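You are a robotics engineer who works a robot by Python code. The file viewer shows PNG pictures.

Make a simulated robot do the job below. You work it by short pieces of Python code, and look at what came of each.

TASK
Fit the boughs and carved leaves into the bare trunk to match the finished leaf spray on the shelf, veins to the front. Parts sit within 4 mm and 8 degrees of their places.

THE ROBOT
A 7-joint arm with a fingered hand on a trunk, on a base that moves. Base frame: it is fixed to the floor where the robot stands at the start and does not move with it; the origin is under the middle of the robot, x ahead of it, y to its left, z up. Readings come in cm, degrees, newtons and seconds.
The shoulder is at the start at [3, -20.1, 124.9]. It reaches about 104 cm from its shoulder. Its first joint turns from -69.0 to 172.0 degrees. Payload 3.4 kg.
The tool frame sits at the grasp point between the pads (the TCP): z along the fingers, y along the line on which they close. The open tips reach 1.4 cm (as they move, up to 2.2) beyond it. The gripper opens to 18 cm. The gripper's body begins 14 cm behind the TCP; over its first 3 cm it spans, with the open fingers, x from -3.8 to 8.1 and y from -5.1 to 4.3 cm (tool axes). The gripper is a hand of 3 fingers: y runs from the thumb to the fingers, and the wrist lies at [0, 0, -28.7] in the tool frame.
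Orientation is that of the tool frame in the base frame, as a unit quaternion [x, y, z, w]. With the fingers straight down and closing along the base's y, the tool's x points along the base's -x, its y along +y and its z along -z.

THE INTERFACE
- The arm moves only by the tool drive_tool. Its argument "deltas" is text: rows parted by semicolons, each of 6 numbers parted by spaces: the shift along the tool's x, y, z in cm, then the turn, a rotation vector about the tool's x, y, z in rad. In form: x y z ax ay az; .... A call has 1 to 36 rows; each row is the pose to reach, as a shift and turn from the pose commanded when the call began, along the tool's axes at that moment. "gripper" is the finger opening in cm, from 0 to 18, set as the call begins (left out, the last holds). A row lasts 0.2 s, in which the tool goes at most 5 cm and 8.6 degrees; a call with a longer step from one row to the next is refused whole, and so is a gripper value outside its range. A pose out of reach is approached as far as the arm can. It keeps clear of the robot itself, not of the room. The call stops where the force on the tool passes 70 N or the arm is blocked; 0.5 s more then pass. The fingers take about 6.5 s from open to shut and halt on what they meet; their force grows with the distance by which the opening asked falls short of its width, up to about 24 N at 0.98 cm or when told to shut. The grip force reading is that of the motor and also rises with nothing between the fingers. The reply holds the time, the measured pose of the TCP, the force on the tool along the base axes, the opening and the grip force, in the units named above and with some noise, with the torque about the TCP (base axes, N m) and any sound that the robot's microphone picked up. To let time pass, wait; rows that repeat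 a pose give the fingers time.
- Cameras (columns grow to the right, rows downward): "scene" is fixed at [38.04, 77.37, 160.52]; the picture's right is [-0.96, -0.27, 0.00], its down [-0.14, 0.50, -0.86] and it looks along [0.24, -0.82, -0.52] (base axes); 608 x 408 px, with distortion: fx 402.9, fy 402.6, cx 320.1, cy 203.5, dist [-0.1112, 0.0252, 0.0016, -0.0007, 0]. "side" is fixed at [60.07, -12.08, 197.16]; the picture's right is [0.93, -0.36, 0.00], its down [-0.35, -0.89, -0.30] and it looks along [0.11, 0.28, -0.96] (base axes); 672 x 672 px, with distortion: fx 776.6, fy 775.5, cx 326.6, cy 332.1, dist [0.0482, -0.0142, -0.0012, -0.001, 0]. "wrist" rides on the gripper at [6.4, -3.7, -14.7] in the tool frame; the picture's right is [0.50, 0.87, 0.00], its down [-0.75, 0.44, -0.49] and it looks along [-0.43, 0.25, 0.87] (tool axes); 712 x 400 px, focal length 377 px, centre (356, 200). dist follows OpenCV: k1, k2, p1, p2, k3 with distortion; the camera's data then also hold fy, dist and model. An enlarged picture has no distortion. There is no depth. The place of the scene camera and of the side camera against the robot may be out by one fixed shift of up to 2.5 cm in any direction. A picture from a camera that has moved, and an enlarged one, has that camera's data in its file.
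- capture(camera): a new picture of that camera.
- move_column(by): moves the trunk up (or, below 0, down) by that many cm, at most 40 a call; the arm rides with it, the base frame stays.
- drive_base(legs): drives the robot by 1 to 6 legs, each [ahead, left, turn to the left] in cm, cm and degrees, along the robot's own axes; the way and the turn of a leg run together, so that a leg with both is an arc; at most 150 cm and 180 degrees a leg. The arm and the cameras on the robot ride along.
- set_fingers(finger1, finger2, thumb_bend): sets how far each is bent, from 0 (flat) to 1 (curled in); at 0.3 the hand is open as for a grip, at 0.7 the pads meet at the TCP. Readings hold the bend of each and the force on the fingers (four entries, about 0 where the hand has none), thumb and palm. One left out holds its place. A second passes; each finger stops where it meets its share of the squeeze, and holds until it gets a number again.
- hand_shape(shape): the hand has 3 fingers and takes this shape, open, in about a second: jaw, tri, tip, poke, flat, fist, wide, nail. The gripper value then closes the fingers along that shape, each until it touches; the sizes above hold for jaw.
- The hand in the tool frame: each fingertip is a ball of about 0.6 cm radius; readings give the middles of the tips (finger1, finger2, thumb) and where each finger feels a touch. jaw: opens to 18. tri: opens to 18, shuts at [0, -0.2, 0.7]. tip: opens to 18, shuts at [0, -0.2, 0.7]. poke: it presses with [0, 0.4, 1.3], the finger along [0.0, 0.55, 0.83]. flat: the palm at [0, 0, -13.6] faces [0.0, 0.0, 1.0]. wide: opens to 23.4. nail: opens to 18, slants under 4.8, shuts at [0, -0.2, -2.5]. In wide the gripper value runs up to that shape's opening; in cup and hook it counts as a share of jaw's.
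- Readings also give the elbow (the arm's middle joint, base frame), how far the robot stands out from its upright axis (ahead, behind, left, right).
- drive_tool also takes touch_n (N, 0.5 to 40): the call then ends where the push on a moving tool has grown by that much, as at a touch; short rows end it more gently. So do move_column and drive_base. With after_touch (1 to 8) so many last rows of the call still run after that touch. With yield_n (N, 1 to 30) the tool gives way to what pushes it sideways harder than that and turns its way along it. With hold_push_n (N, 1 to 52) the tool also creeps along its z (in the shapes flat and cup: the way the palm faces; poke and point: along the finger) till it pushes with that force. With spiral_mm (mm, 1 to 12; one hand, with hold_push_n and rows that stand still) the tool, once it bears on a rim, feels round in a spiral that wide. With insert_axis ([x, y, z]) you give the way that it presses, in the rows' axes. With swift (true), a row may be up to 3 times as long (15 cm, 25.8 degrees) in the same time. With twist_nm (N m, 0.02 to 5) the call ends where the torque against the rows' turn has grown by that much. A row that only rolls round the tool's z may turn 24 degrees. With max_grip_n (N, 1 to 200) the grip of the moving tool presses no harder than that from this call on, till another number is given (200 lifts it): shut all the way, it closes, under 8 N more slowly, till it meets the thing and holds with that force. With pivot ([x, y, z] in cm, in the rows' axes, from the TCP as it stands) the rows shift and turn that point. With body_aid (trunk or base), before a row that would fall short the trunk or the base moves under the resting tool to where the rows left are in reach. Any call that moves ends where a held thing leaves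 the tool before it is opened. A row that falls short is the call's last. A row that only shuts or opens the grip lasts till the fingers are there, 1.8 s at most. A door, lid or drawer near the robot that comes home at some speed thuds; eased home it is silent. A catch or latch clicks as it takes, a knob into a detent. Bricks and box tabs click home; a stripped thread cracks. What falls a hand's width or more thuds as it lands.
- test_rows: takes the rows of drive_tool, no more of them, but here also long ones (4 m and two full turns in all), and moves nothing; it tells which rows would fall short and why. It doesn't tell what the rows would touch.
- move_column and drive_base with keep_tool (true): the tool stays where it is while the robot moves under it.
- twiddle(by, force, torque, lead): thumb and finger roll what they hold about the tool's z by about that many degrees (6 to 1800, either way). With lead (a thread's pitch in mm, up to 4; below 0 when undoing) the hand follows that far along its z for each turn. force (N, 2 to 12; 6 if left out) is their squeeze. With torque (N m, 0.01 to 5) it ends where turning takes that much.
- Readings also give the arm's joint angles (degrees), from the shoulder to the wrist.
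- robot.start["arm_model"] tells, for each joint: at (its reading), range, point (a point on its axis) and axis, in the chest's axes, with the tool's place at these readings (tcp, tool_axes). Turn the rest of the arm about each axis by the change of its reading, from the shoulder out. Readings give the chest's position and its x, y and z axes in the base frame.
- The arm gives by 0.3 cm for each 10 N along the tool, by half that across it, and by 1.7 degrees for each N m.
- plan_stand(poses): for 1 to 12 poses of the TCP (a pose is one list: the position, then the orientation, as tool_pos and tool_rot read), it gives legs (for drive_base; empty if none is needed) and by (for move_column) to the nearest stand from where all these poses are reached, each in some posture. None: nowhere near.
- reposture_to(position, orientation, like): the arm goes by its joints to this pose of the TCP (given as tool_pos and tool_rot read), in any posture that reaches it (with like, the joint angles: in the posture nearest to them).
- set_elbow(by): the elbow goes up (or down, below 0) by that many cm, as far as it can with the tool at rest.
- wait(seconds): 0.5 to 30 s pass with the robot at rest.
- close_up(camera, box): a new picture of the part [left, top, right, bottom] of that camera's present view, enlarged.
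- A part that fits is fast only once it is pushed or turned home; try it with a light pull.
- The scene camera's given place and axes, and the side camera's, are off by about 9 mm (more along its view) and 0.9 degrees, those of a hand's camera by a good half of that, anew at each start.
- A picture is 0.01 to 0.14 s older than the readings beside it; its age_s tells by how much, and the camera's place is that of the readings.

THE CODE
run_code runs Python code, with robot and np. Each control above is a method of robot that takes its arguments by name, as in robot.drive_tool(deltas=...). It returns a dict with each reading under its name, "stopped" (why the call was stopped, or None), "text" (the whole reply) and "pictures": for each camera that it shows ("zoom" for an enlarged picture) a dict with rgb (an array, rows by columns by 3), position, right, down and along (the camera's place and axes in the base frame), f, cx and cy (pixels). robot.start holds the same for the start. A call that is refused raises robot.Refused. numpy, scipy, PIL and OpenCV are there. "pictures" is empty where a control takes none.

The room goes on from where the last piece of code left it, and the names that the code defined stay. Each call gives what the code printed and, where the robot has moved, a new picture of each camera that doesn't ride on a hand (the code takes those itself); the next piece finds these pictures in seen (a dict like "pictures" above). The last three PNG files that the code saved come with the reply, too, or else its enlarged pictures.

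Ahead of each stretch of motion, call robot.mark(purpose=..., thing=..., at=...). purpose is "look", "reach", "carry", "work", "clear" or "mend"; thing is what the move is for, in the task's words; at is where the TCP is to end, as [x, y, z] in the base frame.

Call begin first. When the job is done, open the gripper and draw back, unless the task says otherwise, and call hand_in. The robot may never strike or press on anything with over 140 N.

Request:
begin()

```text
The code runs in /workdir/runs/start0.
t: 0.0
tool_pos: [49.11, 18.36, 126.28]
tool_rot: [0.001, 1.0, 0.0, 0.0]
contact_force: [0.2, -0.5, -1.0]
ft_torque: [-0.01, -0.01, -0.01]
finger_gap: 18.0
grip_force: 0.0
shape: jaw
bend: [0.3, 0.3, 0.3]
finger forces: [0.1, 0.0, 0.1, 0.0, 0.1, 0.0]
fingertips: [[8.28, 4.74, 0.64], [-8.22, 4.75, 0.6], [0.03, -9.55, 0.66]]
joint angles: [112.2, -6.1, -66.1, 74.7, 105.3, -115.2, -1.4]
elbow: [38.08, -12.83, 139.35]
trunk travel left (down, up): [-35.6, 18.7]
robot x, y, heading: [0.13, -0.31, -0.0]
stands out: [58.3, 25.6, 24.0, 26.7]
chest position: [1.4, -0.21, 124.82]
chest axes: [[0.9993, 0.0, -0.0364], [0.0, 1.0, 0.001], [0.0364, -0.001, 0.9993]]
at 0 s; pictures: scene, side
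```

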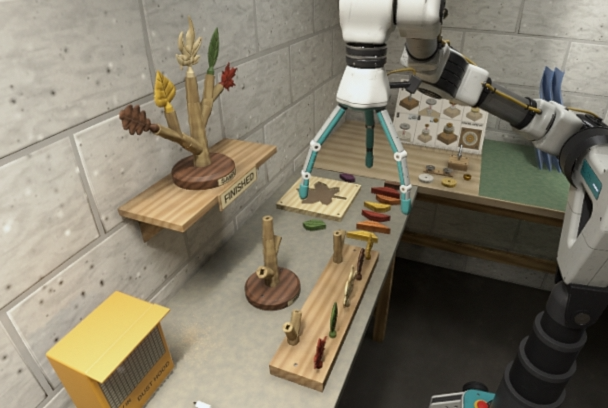

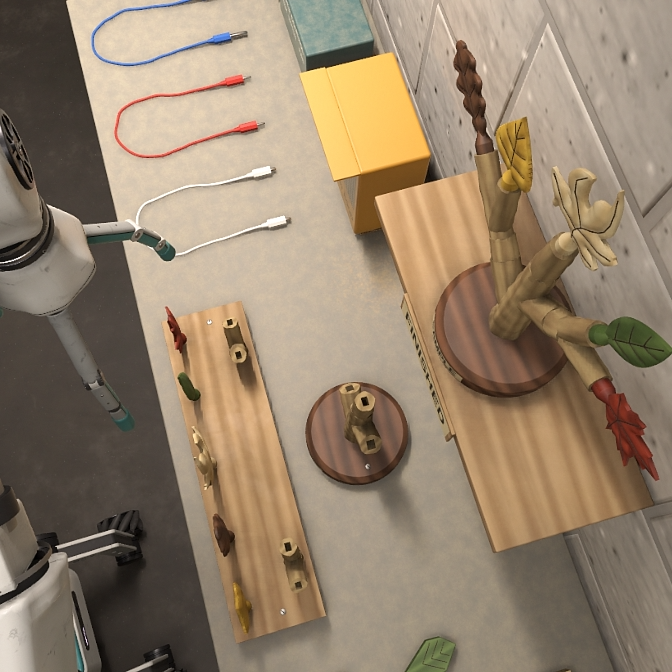

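```python
print(robot.start.keys())
print(robot.start['arm_model'])
for k,v in robot.start['pictures'].items():
    print(k,{a:b for a,b in v.items() if a!='rgb'})
from PIL import Image
import cv2
Z={}
def cu(name,cam,box):
    r=robot.close_up(camera=cam,box=box)
    p=r['pictures']['zoom']
    Z[name]=p
    Image.fromarray(p['rgb']).save(name+'.png')
    print(name,p['rgb'].shape,{a:b for a,b in p.items() if a!='rgb'})
    return p
cu('sc_model','scene',[100,10,300,210])
cu('sc_rack','scene',[230,200,400,400])
cu('sd_model','side',[400,20,672,500])
```

```text
dict_keys(['stopped', 'text', 't', 'tool_pos', 'tool_rot', 'contact_force', 'ft_torque', 'finger_gap', 'grip_force', 'shape', 'bend', 'finger forces', 'fingertips', 'joint angles', 'elbow', 'trunk travel left (down, up)', 'robot x, y, heading', 'stands out', 'chest position', 'chest axes', 'pictures', 'arm_model'])
{'at': [112.19, -6.1, -66.06, 74.74, 105.34, -115.18, -1.39], 'range': [[-66.0, 170.0], [-23.0, 147.0], [-147.0, 147.0], [2.0, 144.0], [-164.0, 164.0], [-115.0, 115.0], [-172.0, 172.0]], 'point': [[1.59, -12.48, 0.06], [1.59, -19.97, 0.07], [12.21, -18.74, 4.44], [36.19, -12.96, 15.71], [39.32, -3.11, 21.43], [46.1, 18.59, 31.95], [46.32, 18.58, 26.46]], 'axis': [[0.0, -1.0, 0.001], [0.3807, -0.0009, -0.9247], [0.9195, 0.1065, 0.3784], [-0.3081, -0.4026, 0.862], [0.0064, 0.9051, 0.4251], [0.9989, -0.0251, 0.0384], [0.0383, -0.001, -0.9993]], 'slides': [False, False, False, False, False, False, False], 'tcp': [47.21, 18.56, 3.25], 'tool_axes': [[-0.9993, 0.0009, -0.0384], [0.0009, 1.0, -0.001], [0.0383, -0.001, -0.9993]]}
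scene {'position': array([ 38.04,  77.37, 160.52]), 'right': array([-0.9615, -0.2748,  0.    ]), 'down': array([-0.1418,  0.4962, -0.8565]), 'along': array([ 0.2354, -0.8236, -0.5161]), 'f': 402.9, 'cx': 320.1, 'cy': 203.5, 'fy': 402.6, 'dist': array([-0.1112,  0.0252,  0.0016, -0.0007,  0.    ]), 'model': 'radial', 'age_s': 0.045}
wrist {'position': array([ 42.71,  14.65, 140.99]), 'right': array([-0.4984,  0.867 ,  0.002 ]), 'down': array([0.7552, 0.433 , 0.4921]), 'along': array([ 0.4258,  0.2469, -0.8705]), 'f': 376.6, 'cx': 356.0, 'cy': 200.0, 'age_s': 0.019}
side {'position': array([ 60.07, -12.08, 197.16]), 'right': array([ 0.9322, -0.3619,  0.    ]), 'down': array([-0.3457, -0.8907, -0.2953]), 'along': array([ 0.1069,  0.2753, -0.9554]), 'f': 776.6, 'cx': 326.6, 'cy': 332.1, 'fy': 775.5, 'dist': array([ 0.0482, -0.0142, -0.0012, -0.001 ,  0.    ]), 'model': 'radial', 'age_s': 0.033}
sc_model (410, 608, 3) {'position': array([ 38.04,  77.37, 160.52]), 'right': array([-0.9615, -0.2748,  0.    ]), 'down': array([-0.1418,  0.4962, -0.8565]), 'along': array([ 0.2354, -0.8236, -0.5161]), 'f': 776.2, 'cx': 548.2, 'cy': 396.9, 'age_s': 0.045}
sc_rack (410, 608, 3) {'position': array([ 38.04,  77.37, 160.52]), 'right': array([-0.9615, -0.2748,  0.    ]), 'down': array([-0.1418,  0.4962, -0.8565]), 'along': array([ 0.2354, -0.8236, -0.5161]), 'f': 801.2, 'cx': 314.1, 'cy': 6.9, 'age_s': 0.045}
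sd_model (672, 672, 3) {'position': array([ 60.07, -12.08, 197.16]), 'right': array([ 0.9322, -0.3619,  0.    ]), 'down': array([-0.3457, -0.8907, -0.2953]), 'along': array([ 0.1069,  0.2753, -0.9554]), 'f': 1092.5, 'cx': 188.9, 'cy': 435.7, 'age_s': 0.033}
at 0 s; pictures: sc_model.png, sc_rack.png, sd_model.png
```

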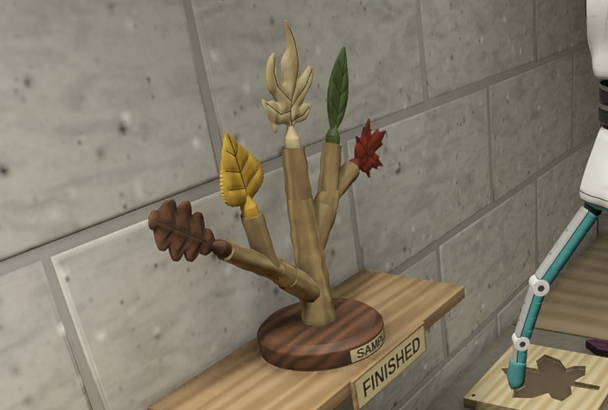

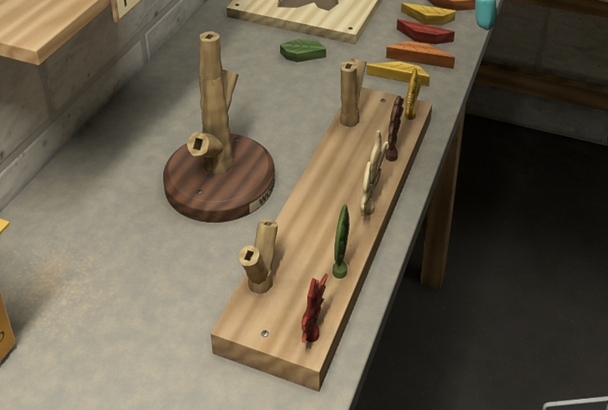

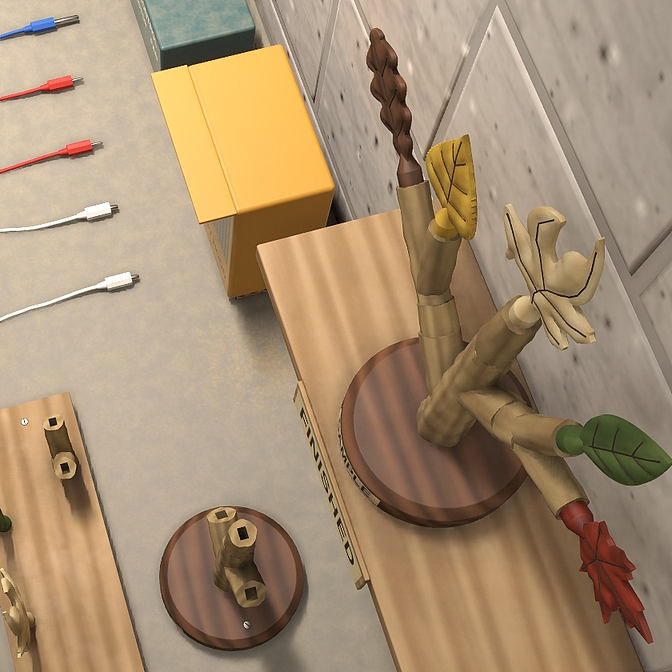

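```python
cu('sd_trunk','side',[300,370,420,490])
cu('sd_bA','side',[155,295,270,410])
cu('sd_bB','side',[205,510,330,635])
```

```text
sd_trunk (672, 672, 3) {'position': array([ 60.07, -12.08, 197.16]), 'right': array([ 0.9322, -0.3619,  0.    ]), 'down': array([-0.3457, -0.8907, -0.2953]), 'along': array([ 0.1069,  0.2753, -0.9554]), 'f': 4349.0, 'cx': 148.9, 'cy': -212.5, 'age_s': 0.033}
sd_bA (672, 672, 3) {'position': array([ 60.07, -12.08, 197.16]), 'right': array([ 0.9322, -0.3619,  0.    ]), 'down': array([-0.3457, -0.8907, -0.2953]), 'along': array([ 0.1069,  0.2753, -0.9554]), 'f': 4534.3, 'cx': 1000.5, 'cy': 216.6, 'age_s': 0.033}
sd_bB (672, 672, 3) {'position': array([ 60.07, -12.08, 197.16]), 'right': array([ 0.9322, -0.3619,  0.    ]), 'down': array([-0.3457, -0.8907, -0.2953]), 'along': array([ 0.1069,  0.2753, -0.9554]), 'f': 4186.5, 'cx': 652.9, 'cy': -956.1, 'age_s': 0.033}
at 0 s; pictures: sd_trunk.png, sd_bA.png, sd_bB.png
```

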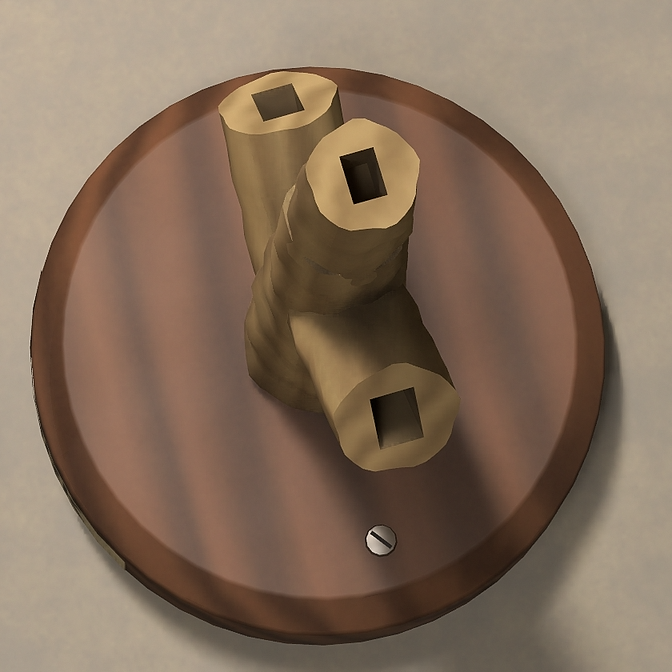

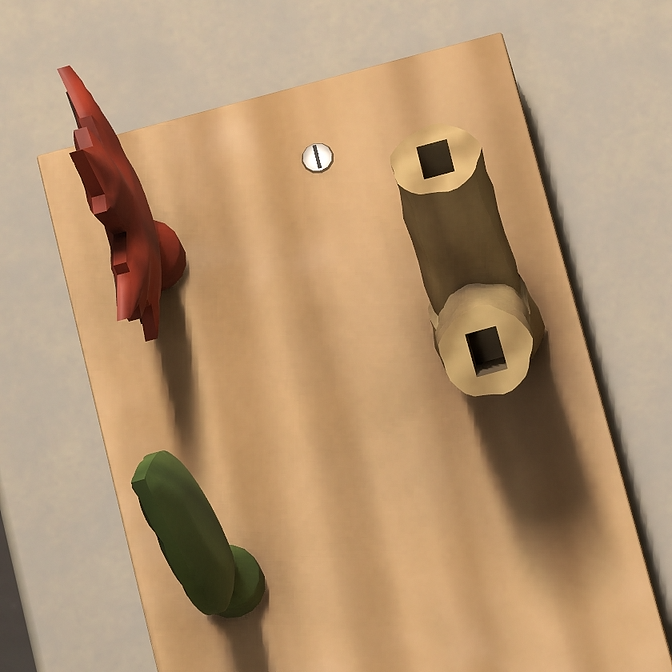

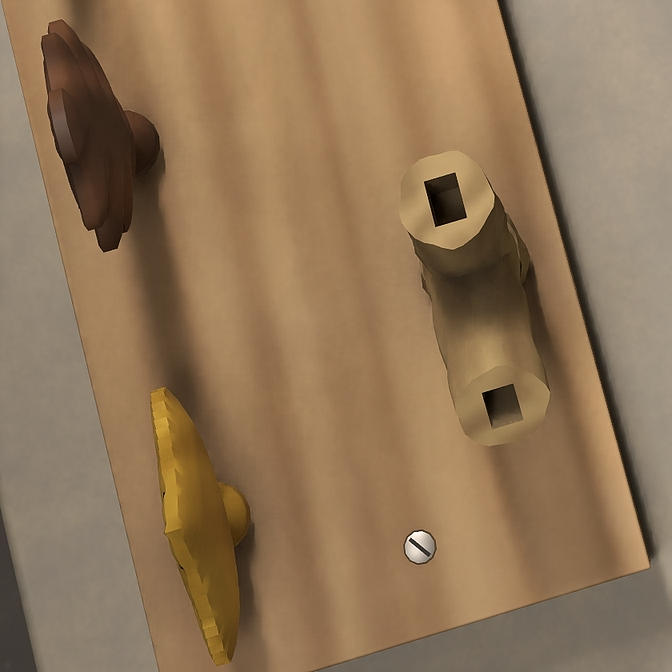

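```python
cu('sc_trunk','scene',[235,210,315,310])
cu('sc_bA','scene',[265,300,365,375])
cu('sc_bB','scene',[305,225,405,310])
```

```text
sc_trunk (410, 608, 3) {'position': array([ 38.04,  77.37, 160.52]), 'right': array([-0.9615, -0.2748,  0.    ]), 'down': array([-0.1418,  0.4962, -0.8565]), 'along': array([ 0.2354, -0.8236, -0.5161]), 'f': 1630.3, 'cx': 488.4, 'cy': -26.4, 'age_s': 0.045}
sc_bA (410, 608, 3) {'position': array([ 38.04,  77.37, 160.52]), 'right': array([-0.9615, -0.2748,  0.    ]), 'down': array([-0.1418,  0.4962, -0.8565]), 'along': array([ 0.2354, -0.8236, -0.5161]), 'f': 2116.6, 'cx': 331.0, 'cy': -510.4, 'age_s': 0.045}
sc_bB (410, 608, 3) {'position': array([ 38.04,  77.37, 160.52]), 'right': array([-0.9615, -0.2748,  0.    ]), 'down': array([-0.1418,  0.4962, -0.8565]), 'along': array([ 0.2354, -0.8236, -0.5161]), 'f': 1911.4, 'cx': 136.0, 'cy': -102.0, 'age_s': 0.045}
at 0 s; pictures: sc_trunk.png, sc_bA.png, sc_bB.png
```

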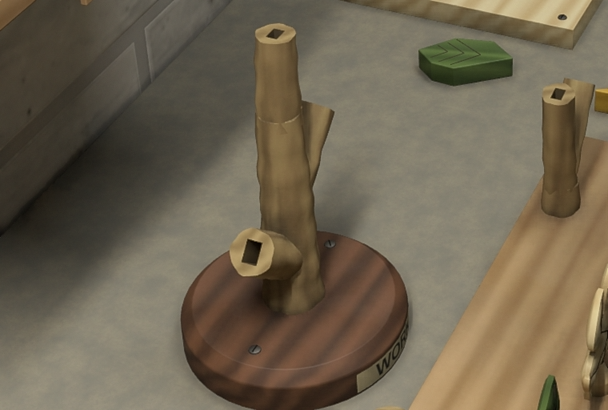

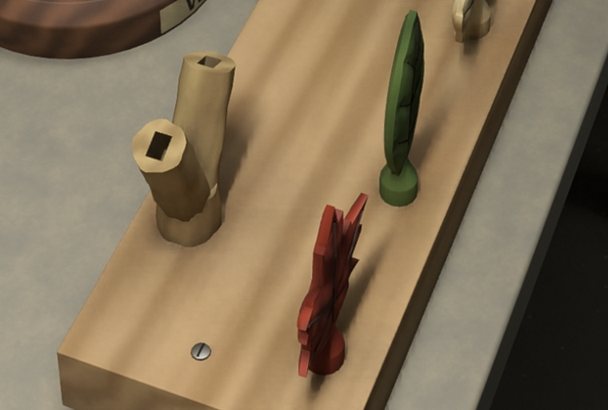

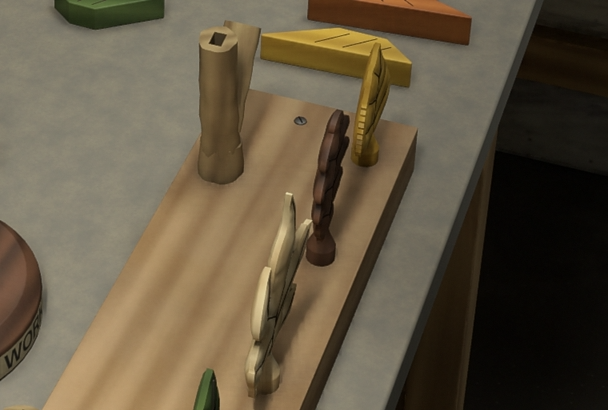

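```python
def cap(name,cam):
    r=robot.capture(camera=cam)
    p=r['pictures'][cam]
    Z[name]=p
    Image.fromarray(p['rgb']).save(name+'.png')
    print(name,p['rgb'].shape,{a:b for a,b in p.items() if a!='rgb'})
    return p
cap('w0','wrist')
cu('sc_m1','scene',[110,60,230,180])
cu('sc_m2','scene',[160,10,260,130])
```

```text
w0 (400, 712, 3) {'position': array([ 42.71,  14.65, 140.99]), 'right': array([-0.4984,  0.867 ,  0.002 ]), 'down': array([0.7552, 0.433 , 0.4921]), 'along': array([ 0.4258,  0.2469, -0.8705]), 'f': 376.6, 'cx': 356.0, 'cy': 200.0, 'age_s': 0.019}
sc_m1 (410, 608, 3) {'position': array([ 38.04,  77.37, 160.52]), 'right': array([-0.9615, -0.2748,  0.    ]), 'down': array([-0.1418,  0.4962, -0.8565]), 'along': array([ 0.2354, -0.8236, -0.5161]), 'f': 1301.4, 'cx': 805.2, 'cy': 486.1, 'age_s': 0.045}
sc_m2 (410, 608, 3) {'position': array([ 38.04,  77.37, 160.52]), 'right': array([-0.9615, -0.2748,  0.    ]), 'down': array([-0.1418,  0.4962, -0.8565]), 'along': array([ 0.2354, -0.8236, -0.5161]), 'f': 1281.6, 'cx': 666.3, 'cy': 645.1, 'age_s': 0.045}
at 0 s; pictures: w0.png, sc_m1.png, sc_m2.png
```

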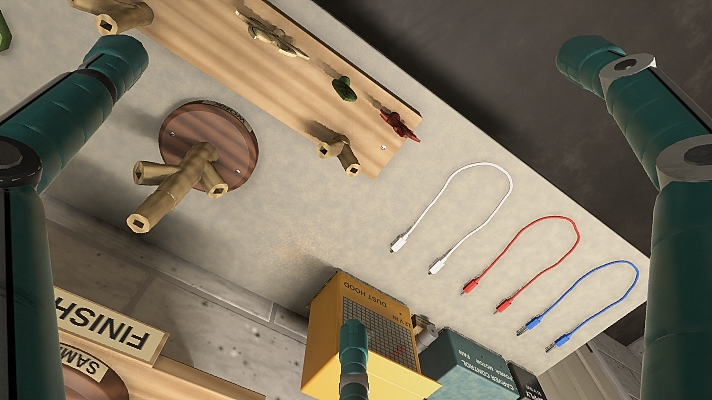

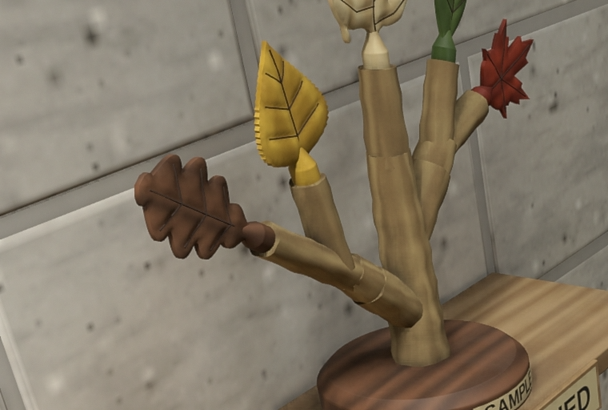

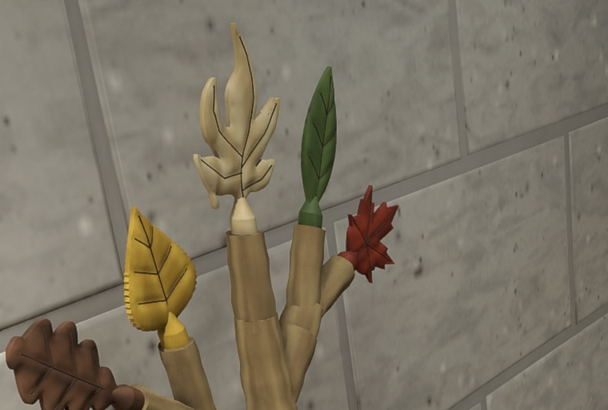

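```python
cu('w0_trunk','wrist',[110,120,290,240])
cu('w0_bA','wrist',[300,100,440,185])
cu('w0_bB','wrist',[50,0,170,67])
```

```text
w0_trunk (400, 712, 3) {'position': array([ 42.71,  14.65, 140.99]), 'right': array([-0.4984,  0.867 ,  0.002 ]), 'down': array([0.7552, 0.433 , 0.4921]), 'along': array([ 0.4258,  0.2469, -0.8705]), 'f': 1255.3, 'cx': 876.0, 'cy': 266.7, 'age_s': 0.019}
w0_bA (400, 712, 3) {'position': array([ 42.71,  14.65, 140.99]), 'right': array([-0.4984,  0.867 ,  0.002 ]), 'down': array([0.7552, 0.433 , 0.4921]), 'along': array([ 0.4258,  0.2469, -0.8705]), 'f': 1772.2, 'cx': 290.1, 'cy': 470.6, 'age_s': 0.019}
w0_bB (400, 712, 3) {'position': array([ 42.71,  14.65, 140.99]), 'right': array([-0.4984,  0.867 ,  0.002 ]), 'down': array([0.7552, 0.433 , 0.4921]), 'along': array([ 0.4258,  0.2469, -0.8705]), 'f': 2234.5, 'cx': 1815.6, 'cy': 1186.7, 'age_s': 0.019}
at 0 s; pictures: w0_trunk.png, w0_bA.png, w0_bB.png
```

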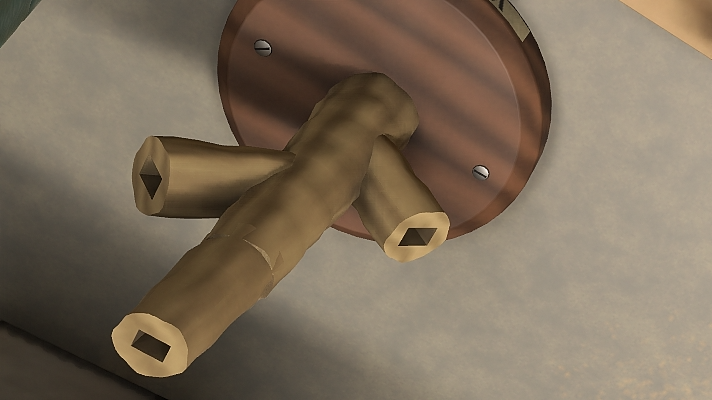

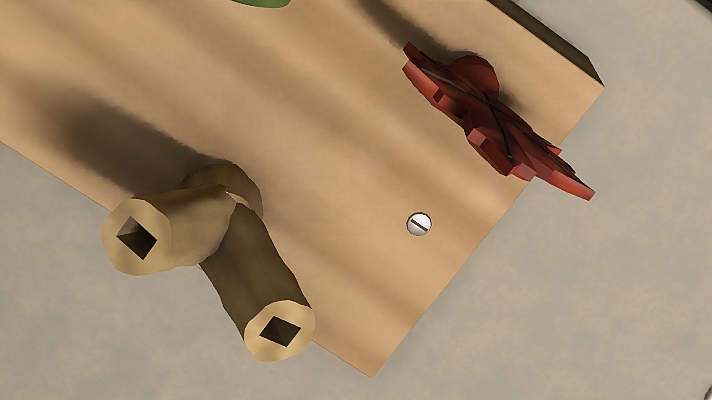

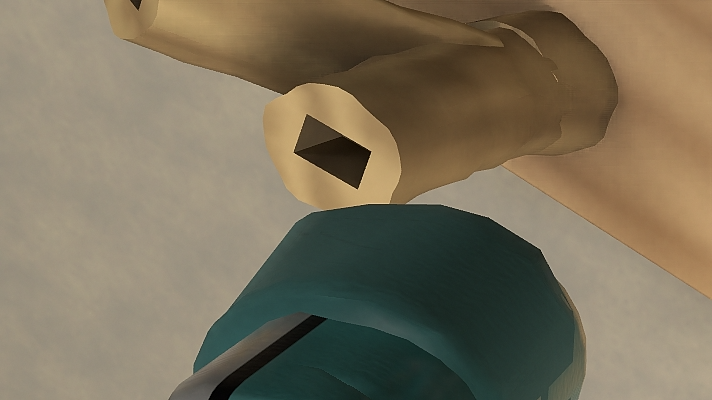

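```python
cu('sd_m1','side',[430,130,590,290])
cu('sd_m2','side',[490,270,650,430])
cu('sd_m3','side',[470,210,600,340])
```

```text
sd_m1 (672, 672, 3) {'position': array([ 60.07, -12.08, 197.16]), 'right': array([ 0.9322, -0.3619,  0.    ]), 'down': array([-0.3457, -0.8907, -0.2953]), 'along': array([ 0.1069,  0.2753, -0.9554]), 'f': 3270.6, 'cx': -433.2, 'cy': 848.1, 'age_s': 0.033}
sd_m2 (672, 672, 3) {'position': array([ 60.07, -12.08, 197.16]), 'right': array([ 0.9322, -0.3619,  0.    ]), 'down': array([-0.3457, -0.8907, -0.2953]), 'along': array([ 0.1069,  0.2753, -0.9554]), 'f': 3262.3, 'cx': -681.5, 'cy': 260.5, 'age_s': 0.033}
sd_m3 (672, 672, 3) {'position': array([ 60.07, -12.08, 197.16]), 'right': array([ 0.9322, -0.3619,  0.    ]), 'down': array([-0.3457, -0.8907, -0.2953]), 'along': array([ 0.1069,  0.2753, -0.9554]), 'f': 4017.8, 'cx': -738.1, 'cy': 630.5, 'age_s': 0.033}
at 0 s; pictures: sd_m1.png, sd_m2.png, sd_m3.png
```

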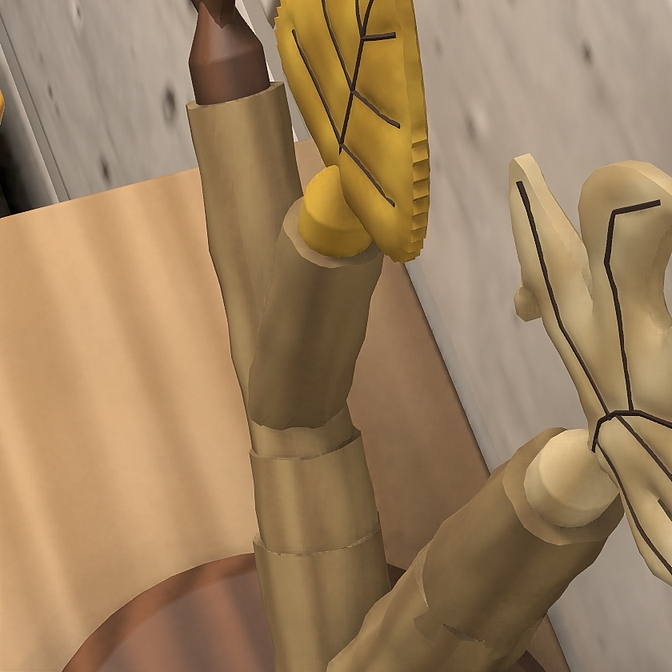

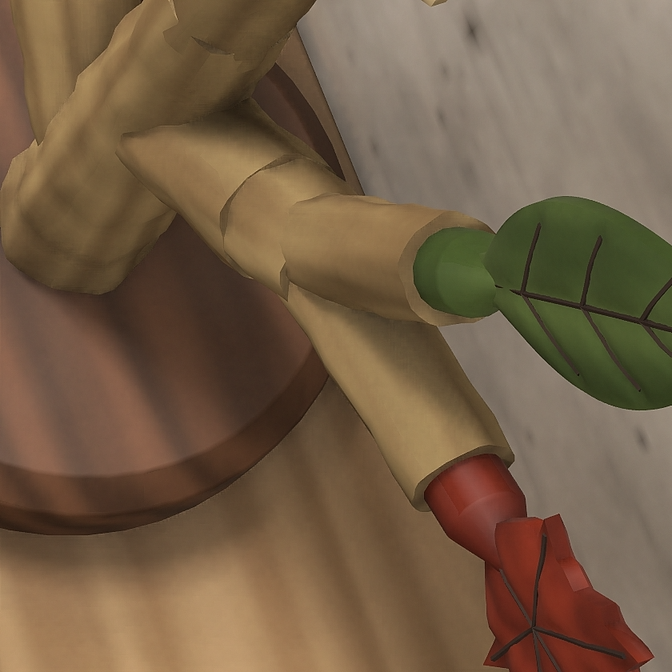

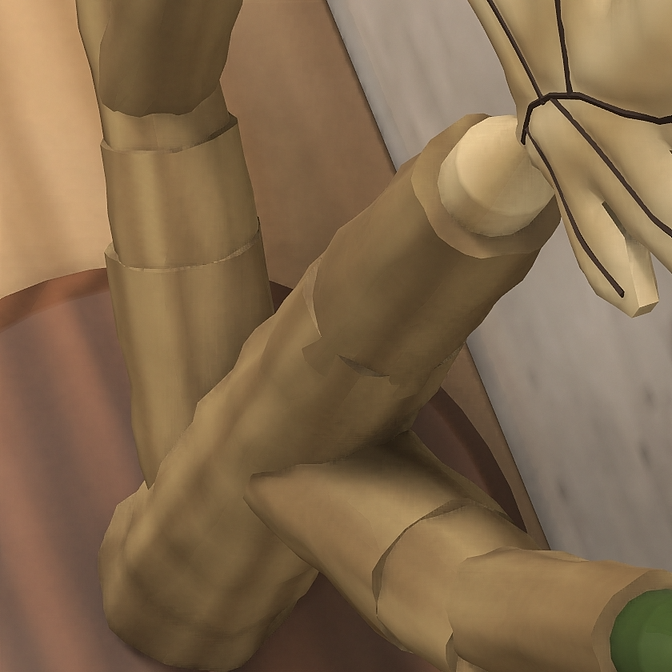

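```python
from scipy.spatial.transform import Rotation as Rot
from scipy.optimize import least_squares
np.set_printoptions(precision=3,suppress=True,linewidth=160)
def camR(p):
    M=np.array([p['right'],p['down'],p['along']]).T
    U,S,Vt=np.linalg.svd(M); return U@Vt
def ray0(p,uv):
    d=np.array([(uv[0]-p['cx'])/p['f'],(uv[1]-p['cy'])/p.get('fy',p['f']),1.0])
    d=camR(p)@d
    return np.array(p['position'],float),d/np.linalg.norm(d)
def tri0(obs,rayf=ray0):
    A=np.zeros((3,3));b=np.zeros(3);rs=[]
    for n,uv in obs:
        o,d=rayf(Z[n],uv);P=np.eye(3)-np.outer(d,d);A+=P;b+=P@o;rs.append((o,P))
    X=np.linalg.solve(A,b)
    return X,[round(float(np.linalg.norm(P@(X-o))),2) for o,P in rs]
pts={
'T0':[('sd_trunk',(363.5,176)),('w0_trunk',(151,346)),('sc_trunk',(275,34))],
'TL':[('sd_trunk',(277.5,102)),('w0_trunk',(417.5,237)),('sc_trunk',(251,252))],
'TR':[('sd_trunk',(397.5,418)),('w0_trunk',(151,179))],
'sR':[('sd_trunk',(381,540)),('w0_trunk',(262,47)),('sc_trunk',(331,243))],
'sL':[('w0_trunk',(481,172)),('sc_trunk',(255,349))],
'A1':[('sd_bA',(435,159)),('w0_bA',(280,331)),('sc_bA',(159,146))],
'A2':[('sd_bA',(486,351)),('w0_bA',(137,238)),('sc_bA',(209,61))],
'sA':[('sd_bA',(317,157)),('w0_bA',(419,224)),('sc_bA',(201,351))],
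'B1':[('sd_bB',(445,199)),('w0_bB',(333,151)),('sc_bB',(218,39))],
'sB':[('sd_bB',(420,546)),('sc_bB',(300,120))],
'rc1':[('sd_bA',(501,33)),('w0_bA',(373,378)),('sc_bA',(58,352))],
'rc2':[('sd_bA',(37,158)),('w0_bA',(604,86))],
}
P0={}
for k,o in pts.items():
    X,e=tri0(o);P0[k]=X;print(k,X,e)
```

```text
T0 [ 71.533   4.932 108.7  ] [1.07, 1.1, 0.2]
TL [71.97   9.637 96.285] [1.17, 1.11, 0.11]
TR [ 71.428   1.054 100.49 ] [1.19, 1.19]
sR [71.123 -0.122 89.096] [1.2, 1.27, 0.11]
sL [71.723 11.414 90.428] [0.22, 0.22]
A1 [60.137 24.028 96.352] [1.09, 0.99, 0.17]
A2 [59.724 19.277 96.225] [1.14, 1.06, 0.11]
sA [57.478 27.511 89.567] [1.16, 1.07, 0.19]
B1 [57.486 -6.692 99.148] [1.14, 1.37, 0.34]
sB [ 53.464 -14.443  89.04 ] [0.44, 0.44]
rc1 [62.791 29.017 89.504] [1.15, 1.03, 0.21]
rc2 [50.835 28.497 93.66 ] [0.98, 0.98]
at 0 s; pictures: none, as the robot has not moved
```

```python
from scipy.ndimage import map_coordinates, gaussian_filter
def cuq(name,cam,box):
    r=robot.close_up(camera=cam,box=[float(b) for b in box]);p=r['pictures']['zoom'];p['cam']=cam;Z[name]=p;return p
SZ={'side':(672,672),'scene':(608,408),'wrist':(712,400)}
def zoom_px(name,cam,uv,k=6):
    W,H=SZ[cam];w,h=W/k/2,H/k/2
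    u=min(max(uv[0],w),W-w);v=min(max(uv[1],h),H-h)
    return cuq(name,cam,[round(u-w),round(v-h),round(u+w),round(v+h)])
def tofull(name,uv,cam):
    p=Z[name];q=robot.start['pictures'][cam]
    x=(uv[0]-p['cx'])/p['f'];y=(uv[1]-p['cy'])/p['f']
    if 'dist' in q:
        k1,k2,p1,p2,k3=q['dist'];r2=x*x+y*y;s=1+k1*r2+k2*r2*r2
        x,y=x*s+2*p1*x*y+p2*(r2+2*x*x),y*s+p1*(r2+2*y*y)+2*p2*x*y
    return np.array([q['cx']+q['f']*x,q['cy']+q.get('fy',q['f'])*y])
def xfer(a,uv,b):
    p,q=Z[a],Z[b];uv=np.array(uv,float)
    return (uv-[p['cx'],p['cy']])/p['f']*q['f']+[q['cx'],q['cy']]
def sheet(items,fn,half=40,S=320,cols=3):
    # items: (image name, centre, optional polylines/points)
    tiles=[]
    for it in items:
        n,c=it[0],np.round(it[1]).astype(int);h=it[3] if len(it)>3 else half
        s=S/(2*h)
        M=np.array([[s,0,-(c[0]-h)*s],[0,s,-(c[1]-h)*s]],float)
        t=cv2.warpAffine(Z[n]['rgb'],M,(S,S),flags=cv2.INTER_CUBIC)
        if len(it)>2 and it[2] is not None:
            for q in np.array(it[2]).reshape(-1,2):
                w=M[:,:2]@q+M[:,2]
                cv2.circle(t,(int(round(w[0]*16)),int(round(w[1]*16))),24,(0,255,255),-1,cv2.LINE_AA,4)
        cv2.putText(t,f'{n} o=({c[0]-h},{c[1]-h}) x{s:.2f}',(3,12),cv2.FONT_HERSHEY_SIMPLEX,0.42,(255,255,255),1,cv2.LINE_AA)
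        tiles.append(t)
    while len(tiles)%cols: tiles.append(np.zeros_like(tiles[0]))
    im=np.vstack([np.hstack(tiles[i:i+cols]) for i in range(0,len(tiles),cols)])
    Image.fromarray(im).save(fn)
for n in list(Z):
    Z[n]['cam']={'sd':'side','sc':'scene','w0':'wrist'}[n[:2]]
zoom_px('sc_t1','scene',tofull('sc_trunk',(330,100),'scene'))
zoom_px('sc_t2','scene',tofull('sc_trunk',(290,300),'scene'))
zoom_px('sc_A','scene',tofull('sc_bA',(240,200),'scene'))
zoom_px('sc_B','scene',tofull('sc_bB',(280,150),'scene'))
zoom_px('w0_t1','wrist',tofull('w0_trunk',(220,265),'wrist'))
zoom_px('w0_t2','wrist',tofull('w0_trunk',(380,145),'wrist'))
Image.fromarray(np.vstack([np.hstack([Z['sc_t1']['rgb'],Z['sc_t2']['rgb']]),np.hstack([Z['sc_A']['rgb'],Z['sc_B']['rgb']])])).save('a.png')
Image.fromarray(np.vstack([Z['w0_t1']['rgb'],Z['w0_t2']['rgb']])).save('b.png')
```

```text
at 0 s; pictures: a.png, b.png
```

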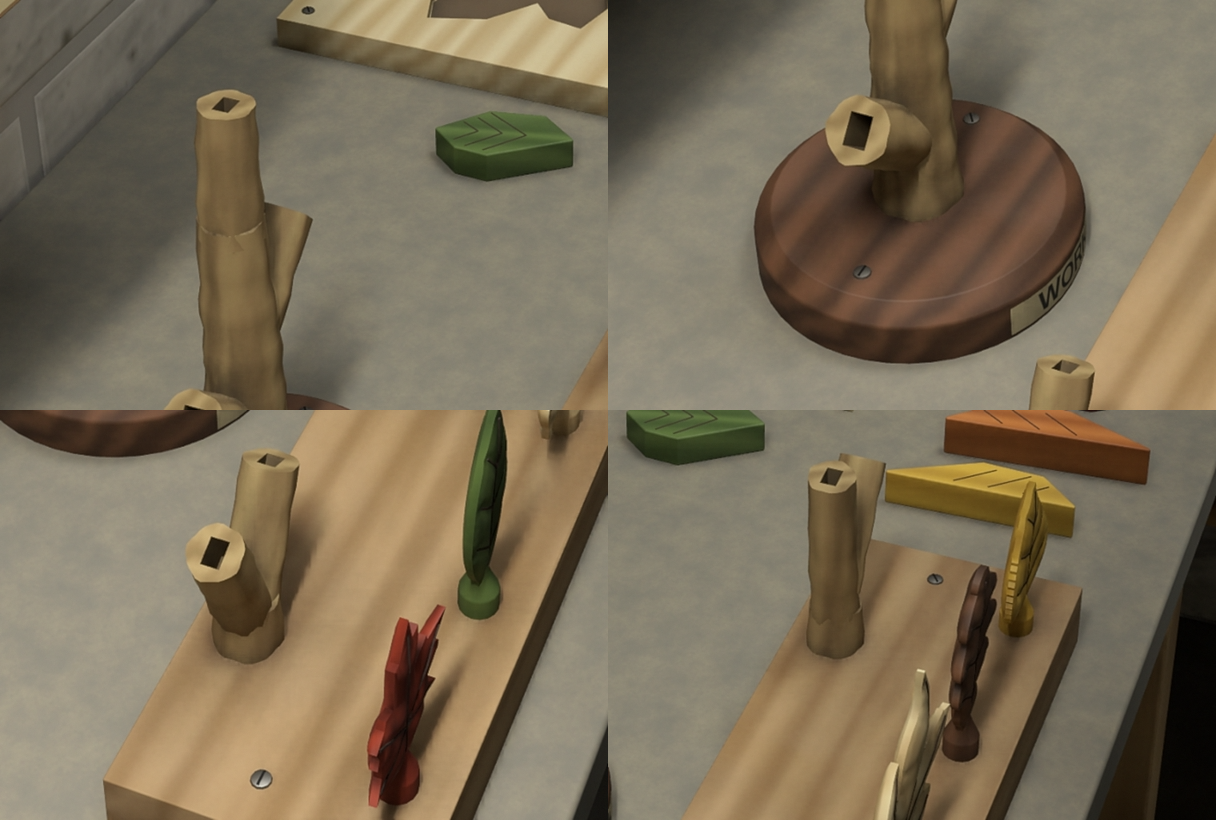

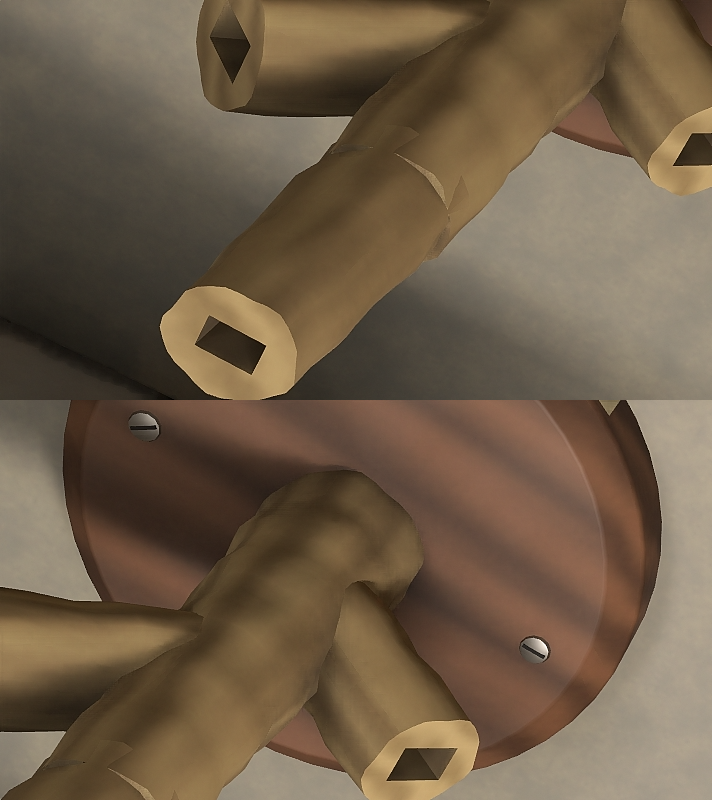

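```python
def gray(n):
    p=Z[n]
    if 'g' not in p: p['g']=gaussian_filter(p['rgb'].astype(float)@[0.45,0.4,0.15],0.7)
    return p['g']
def refine_quad(n,q,w=3.0,it=3):
    g=gray(n);q=np.array(q,float)
    for _ in range(it):
        c=q.mean(0);L=[]
        for i in range(4):
            a,b=q[i],q[(i+1)%4];t=(b-a)/np.linalg.norm(b-a);nn=np.array([-t[1],t[0]])
            if nn@((a+b)/2-c)<0: nn=-nn
            P=[];Wt=[]
            for s in np.linspace(0.18,0.82,15):
                m=a+s*(b-a);r=np.arange(-w,w+.01,0.1);xy=m+r[:,None]*nn
                v=map_coordinates(g,[xy[:,1],xy[:,0]],order=3,mode='nearest',prefilter=False);d=np.gradient(v)
                k=np.argmax(d);P.append(xy[k]);Wt.append(max(d[k],1e-3))
            P=np.array(P);Wt=np.array(Wt);m=(P*Wt[:,None]).sum(0)/Wt.sum()
            U,S,Vt=np.linalg.svd((P-m)*np.sqrt(Wt)[:,None]);nv=Vt[1];L.append(np.r_[nv,-nv@m])
        q=np.array([(lambda h:h[:2]/h[2])(np.cross(L[i-1],L[i])) for i in range(4)]);w=max(w*0.7,1.5)
    return q
Q={
('T0','sd_trunk'):[(340,155),(374,147),(387,197),(353,205)],
('TL','sd_trunk'):[(251,94),(291,84),(304,110),(264,121)],
('TR','sd_trunk'):[(371,399),(414,387),(424,437),(381,449)],
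('A1','sd_bA'):[(416,146),(449,139),(454,171),(422,179)],
('A2','sd_bA'):[(465,333),(497,326),(507,370),(475,377)],
('B1','sd_bB'):[(424,180),(456,172),(466,219),(434,227)],
('B2','sd_bB'):[(482,391),(514,383),(523,420),(492,428)],
('T0','w0_t1'):[(266,346),(252,375),(195,344),(210,316)],
('TR','w0_t1'):[(250,46),(232,84),(210,38),(228,4)],
('TL','w0_t2'):[(457,348),(438,379),(386,381),(405,348)],
('A1','w0_bA'):[(301,328),(284,347),(259,335),(277,316)],
('A2','w0_bA'):[(157,239),(143,260),(116,236),(130,215)],
('B1','w0_bB'):[(371,152),(359,189),(294,152),(307,114)],
('T0','sc_t1'):[(230,112),(212,110),(221,97),(238,99)],
('TL','sc_t2'):[(257,151),(235,147),(243,113),(265,117)],
('A1','sc_A'):[(220,159),(201,155),(209,127),(228,130)],
('A2','sc_A'):[(275,57),(256,54),(264,44),(283,46)],
('B1','sc_B'):[(228,76),(212,74),(219,58),(235,60)],
}
QR={k:refine_quad(k[1],v,w=2.5) for k,v in Q.items()}
sheet([(k[1],v.mean(0),v,48 if k[1][:2]!='sc' else 28) for k,v in QR.items()],'a.png',S=240,cols=6)
scr={('sR','sd_trunk'):(381,540),('sR','w0_t2'):(144,26),('sR','sc_t2'):(363,118),('sL','w0_t2'):(534,250),('sL','sc_t2'):(255,271),
('sA','sd_bA'):(317,157),('sA','w0_bA'):(419,224),('sA','sc_A'):(261,369),('sB','sd_bB'):(420,546),('sB','sc_B'):(327,169),
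('rc1','sd_bA'):(501,33),('rc1','w0_bA'):(373,378),('rc1','sc_A'):(104,370),('rc2','sd_bA'):(37,158),('rc2','w0_bA'):(604,86),('rc3','sc_B'):(474,179),('rc4','sd_bB'):(650,567)}
sheet([(k[1],v,[v],20) for k,v in scr.items()],'b.png',S=240,cols=6)
```

```text
at 0 s; pictures: a.png, b.png
```

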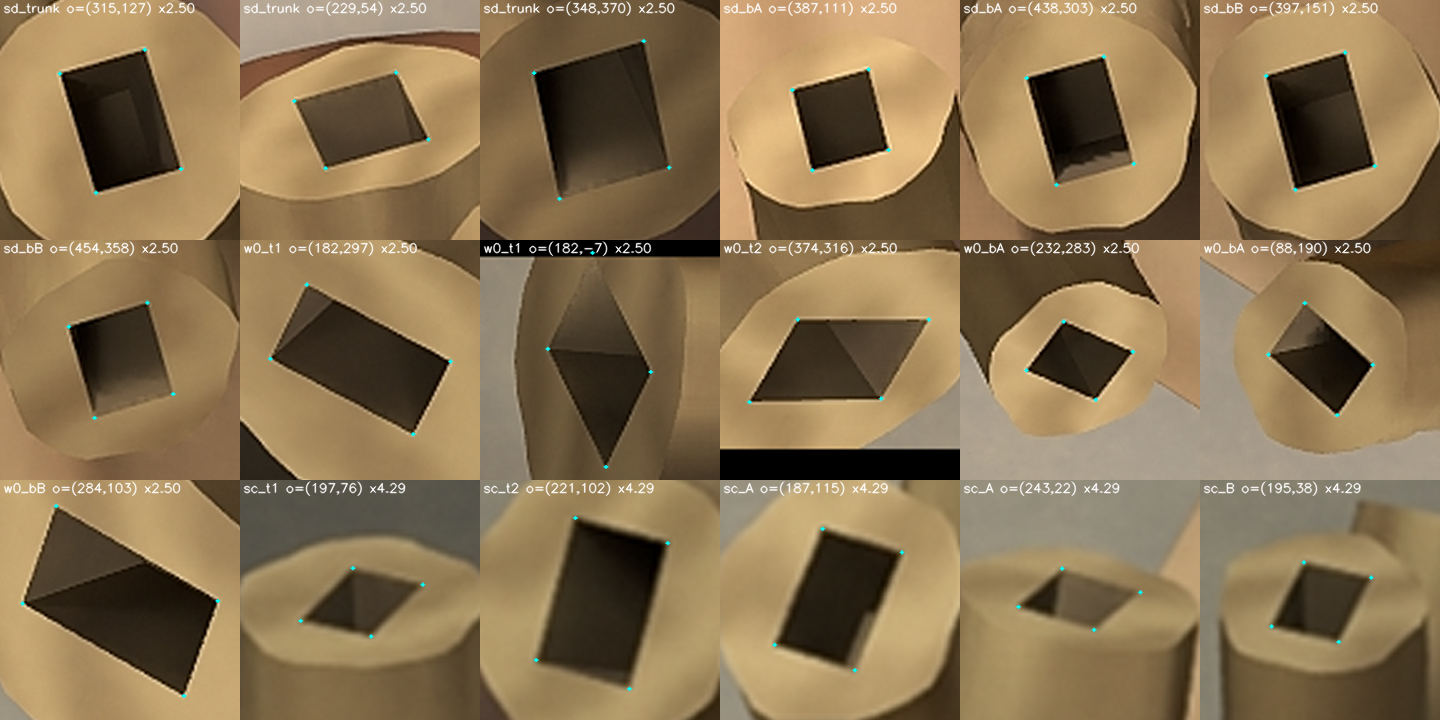

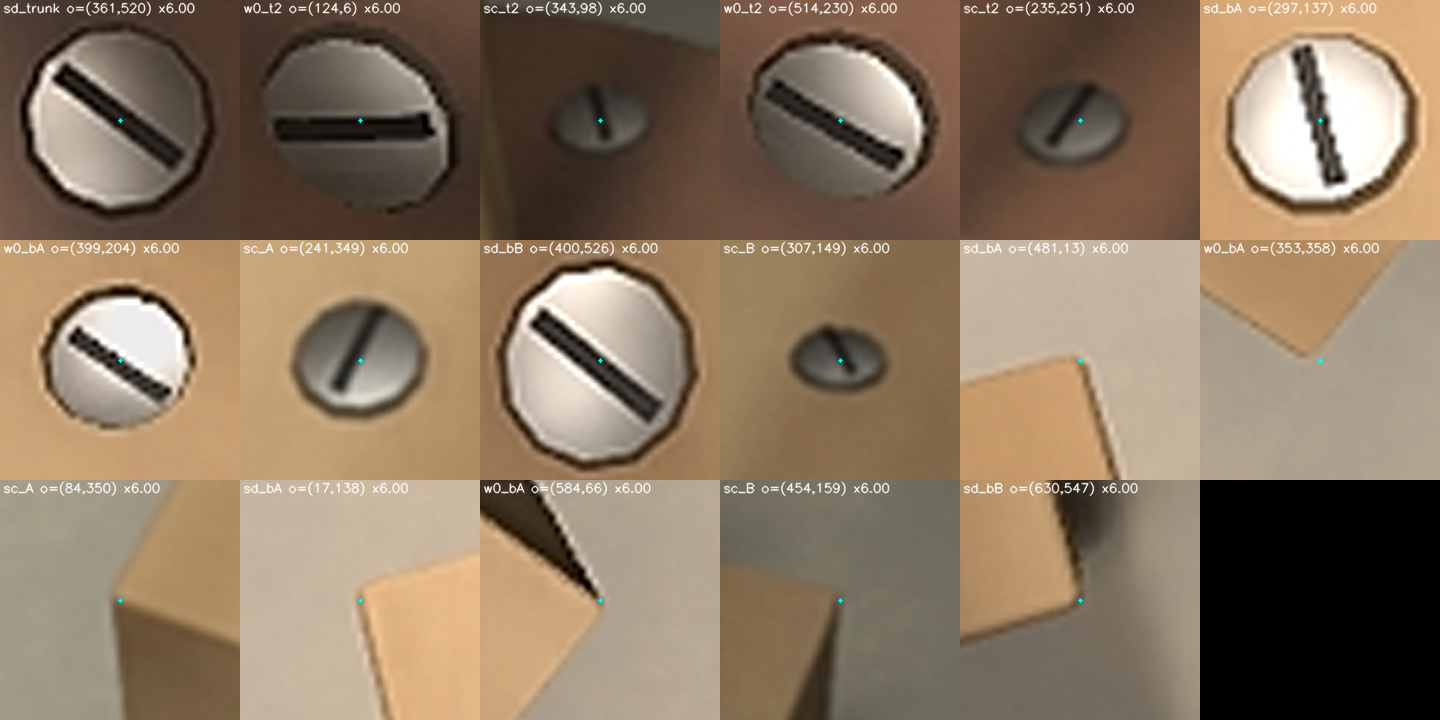

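```python
scr={('sR','sd_trunk'):(380.8,539.4),('sR','w0_t2'):(143,27.2),('sR','sc_t2'):(362.8,116.8),('sL','w0_t2'):(533,251),('sL','sc_t2'):(253.7,270),
('sA','sd_bA'):(316.8,156.2),('sA','w0_bA'):(418.9,224.8),('sA','sc_A'):(260.7,367.3),('sB','sd_bB'):(419.2,546.8),('sB','sc_B'):(326.7,167.3),
('rc1','sd_bA'):(500.3,31.8),('rc1','w0_bA'):(371.2,378),('rc1','sc_A'):(103,369.3),('rc2','sd_bA'):(37,135.3+20),('rc2','w0_bA'):(604.8,87),('rc3','sc_B'):(473.7,178),('rc4','sd_bB'):(650,567)}
L=[('h1s','side',(375,195)),('h1c','scene',(183,226)),('h1w','wrist',(266,394)),
('h2s','side',(335,180)),('h2c','scene',(170,308)),('h2w','wrist',(441,385)),
('h3s','side',(493,552)),('h3c','scene',(276,147)),('h4s','side',(288,219)),('h4w','wrist',(392,251)),('h5s','side',(245,34)),('h5w','wrist',(519,332)),
('h6s','side',(430,155)),('h6c','scene',(116,291)),('h7s','side',(403,293)),('h7w','wrist',(167,333))]
def fromfull(name,uv):
    p=Z[name];q=robot.start['pictures'][p['cam']]
    K=np.array([[q['f'],0,q['cx']],[0,q.get('fy',q['f']),q['cy']],[0,0,1]])
    x=cv2.undistortPoints(np.array([[uv]],float),K,np.array(q.get('dist',np.zeros(5))))[0,0]
    return x*p['f']+[p['cx'],p['cy']]
its=[]
for n,c,uv in L:
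    zoom_px(n,c,uv);its.append((n,fromfull(n,uv),None,50))
sheet(its,'a.png',S=300,cols=4)
```

```text
at 0 s; pictures: a.png
```

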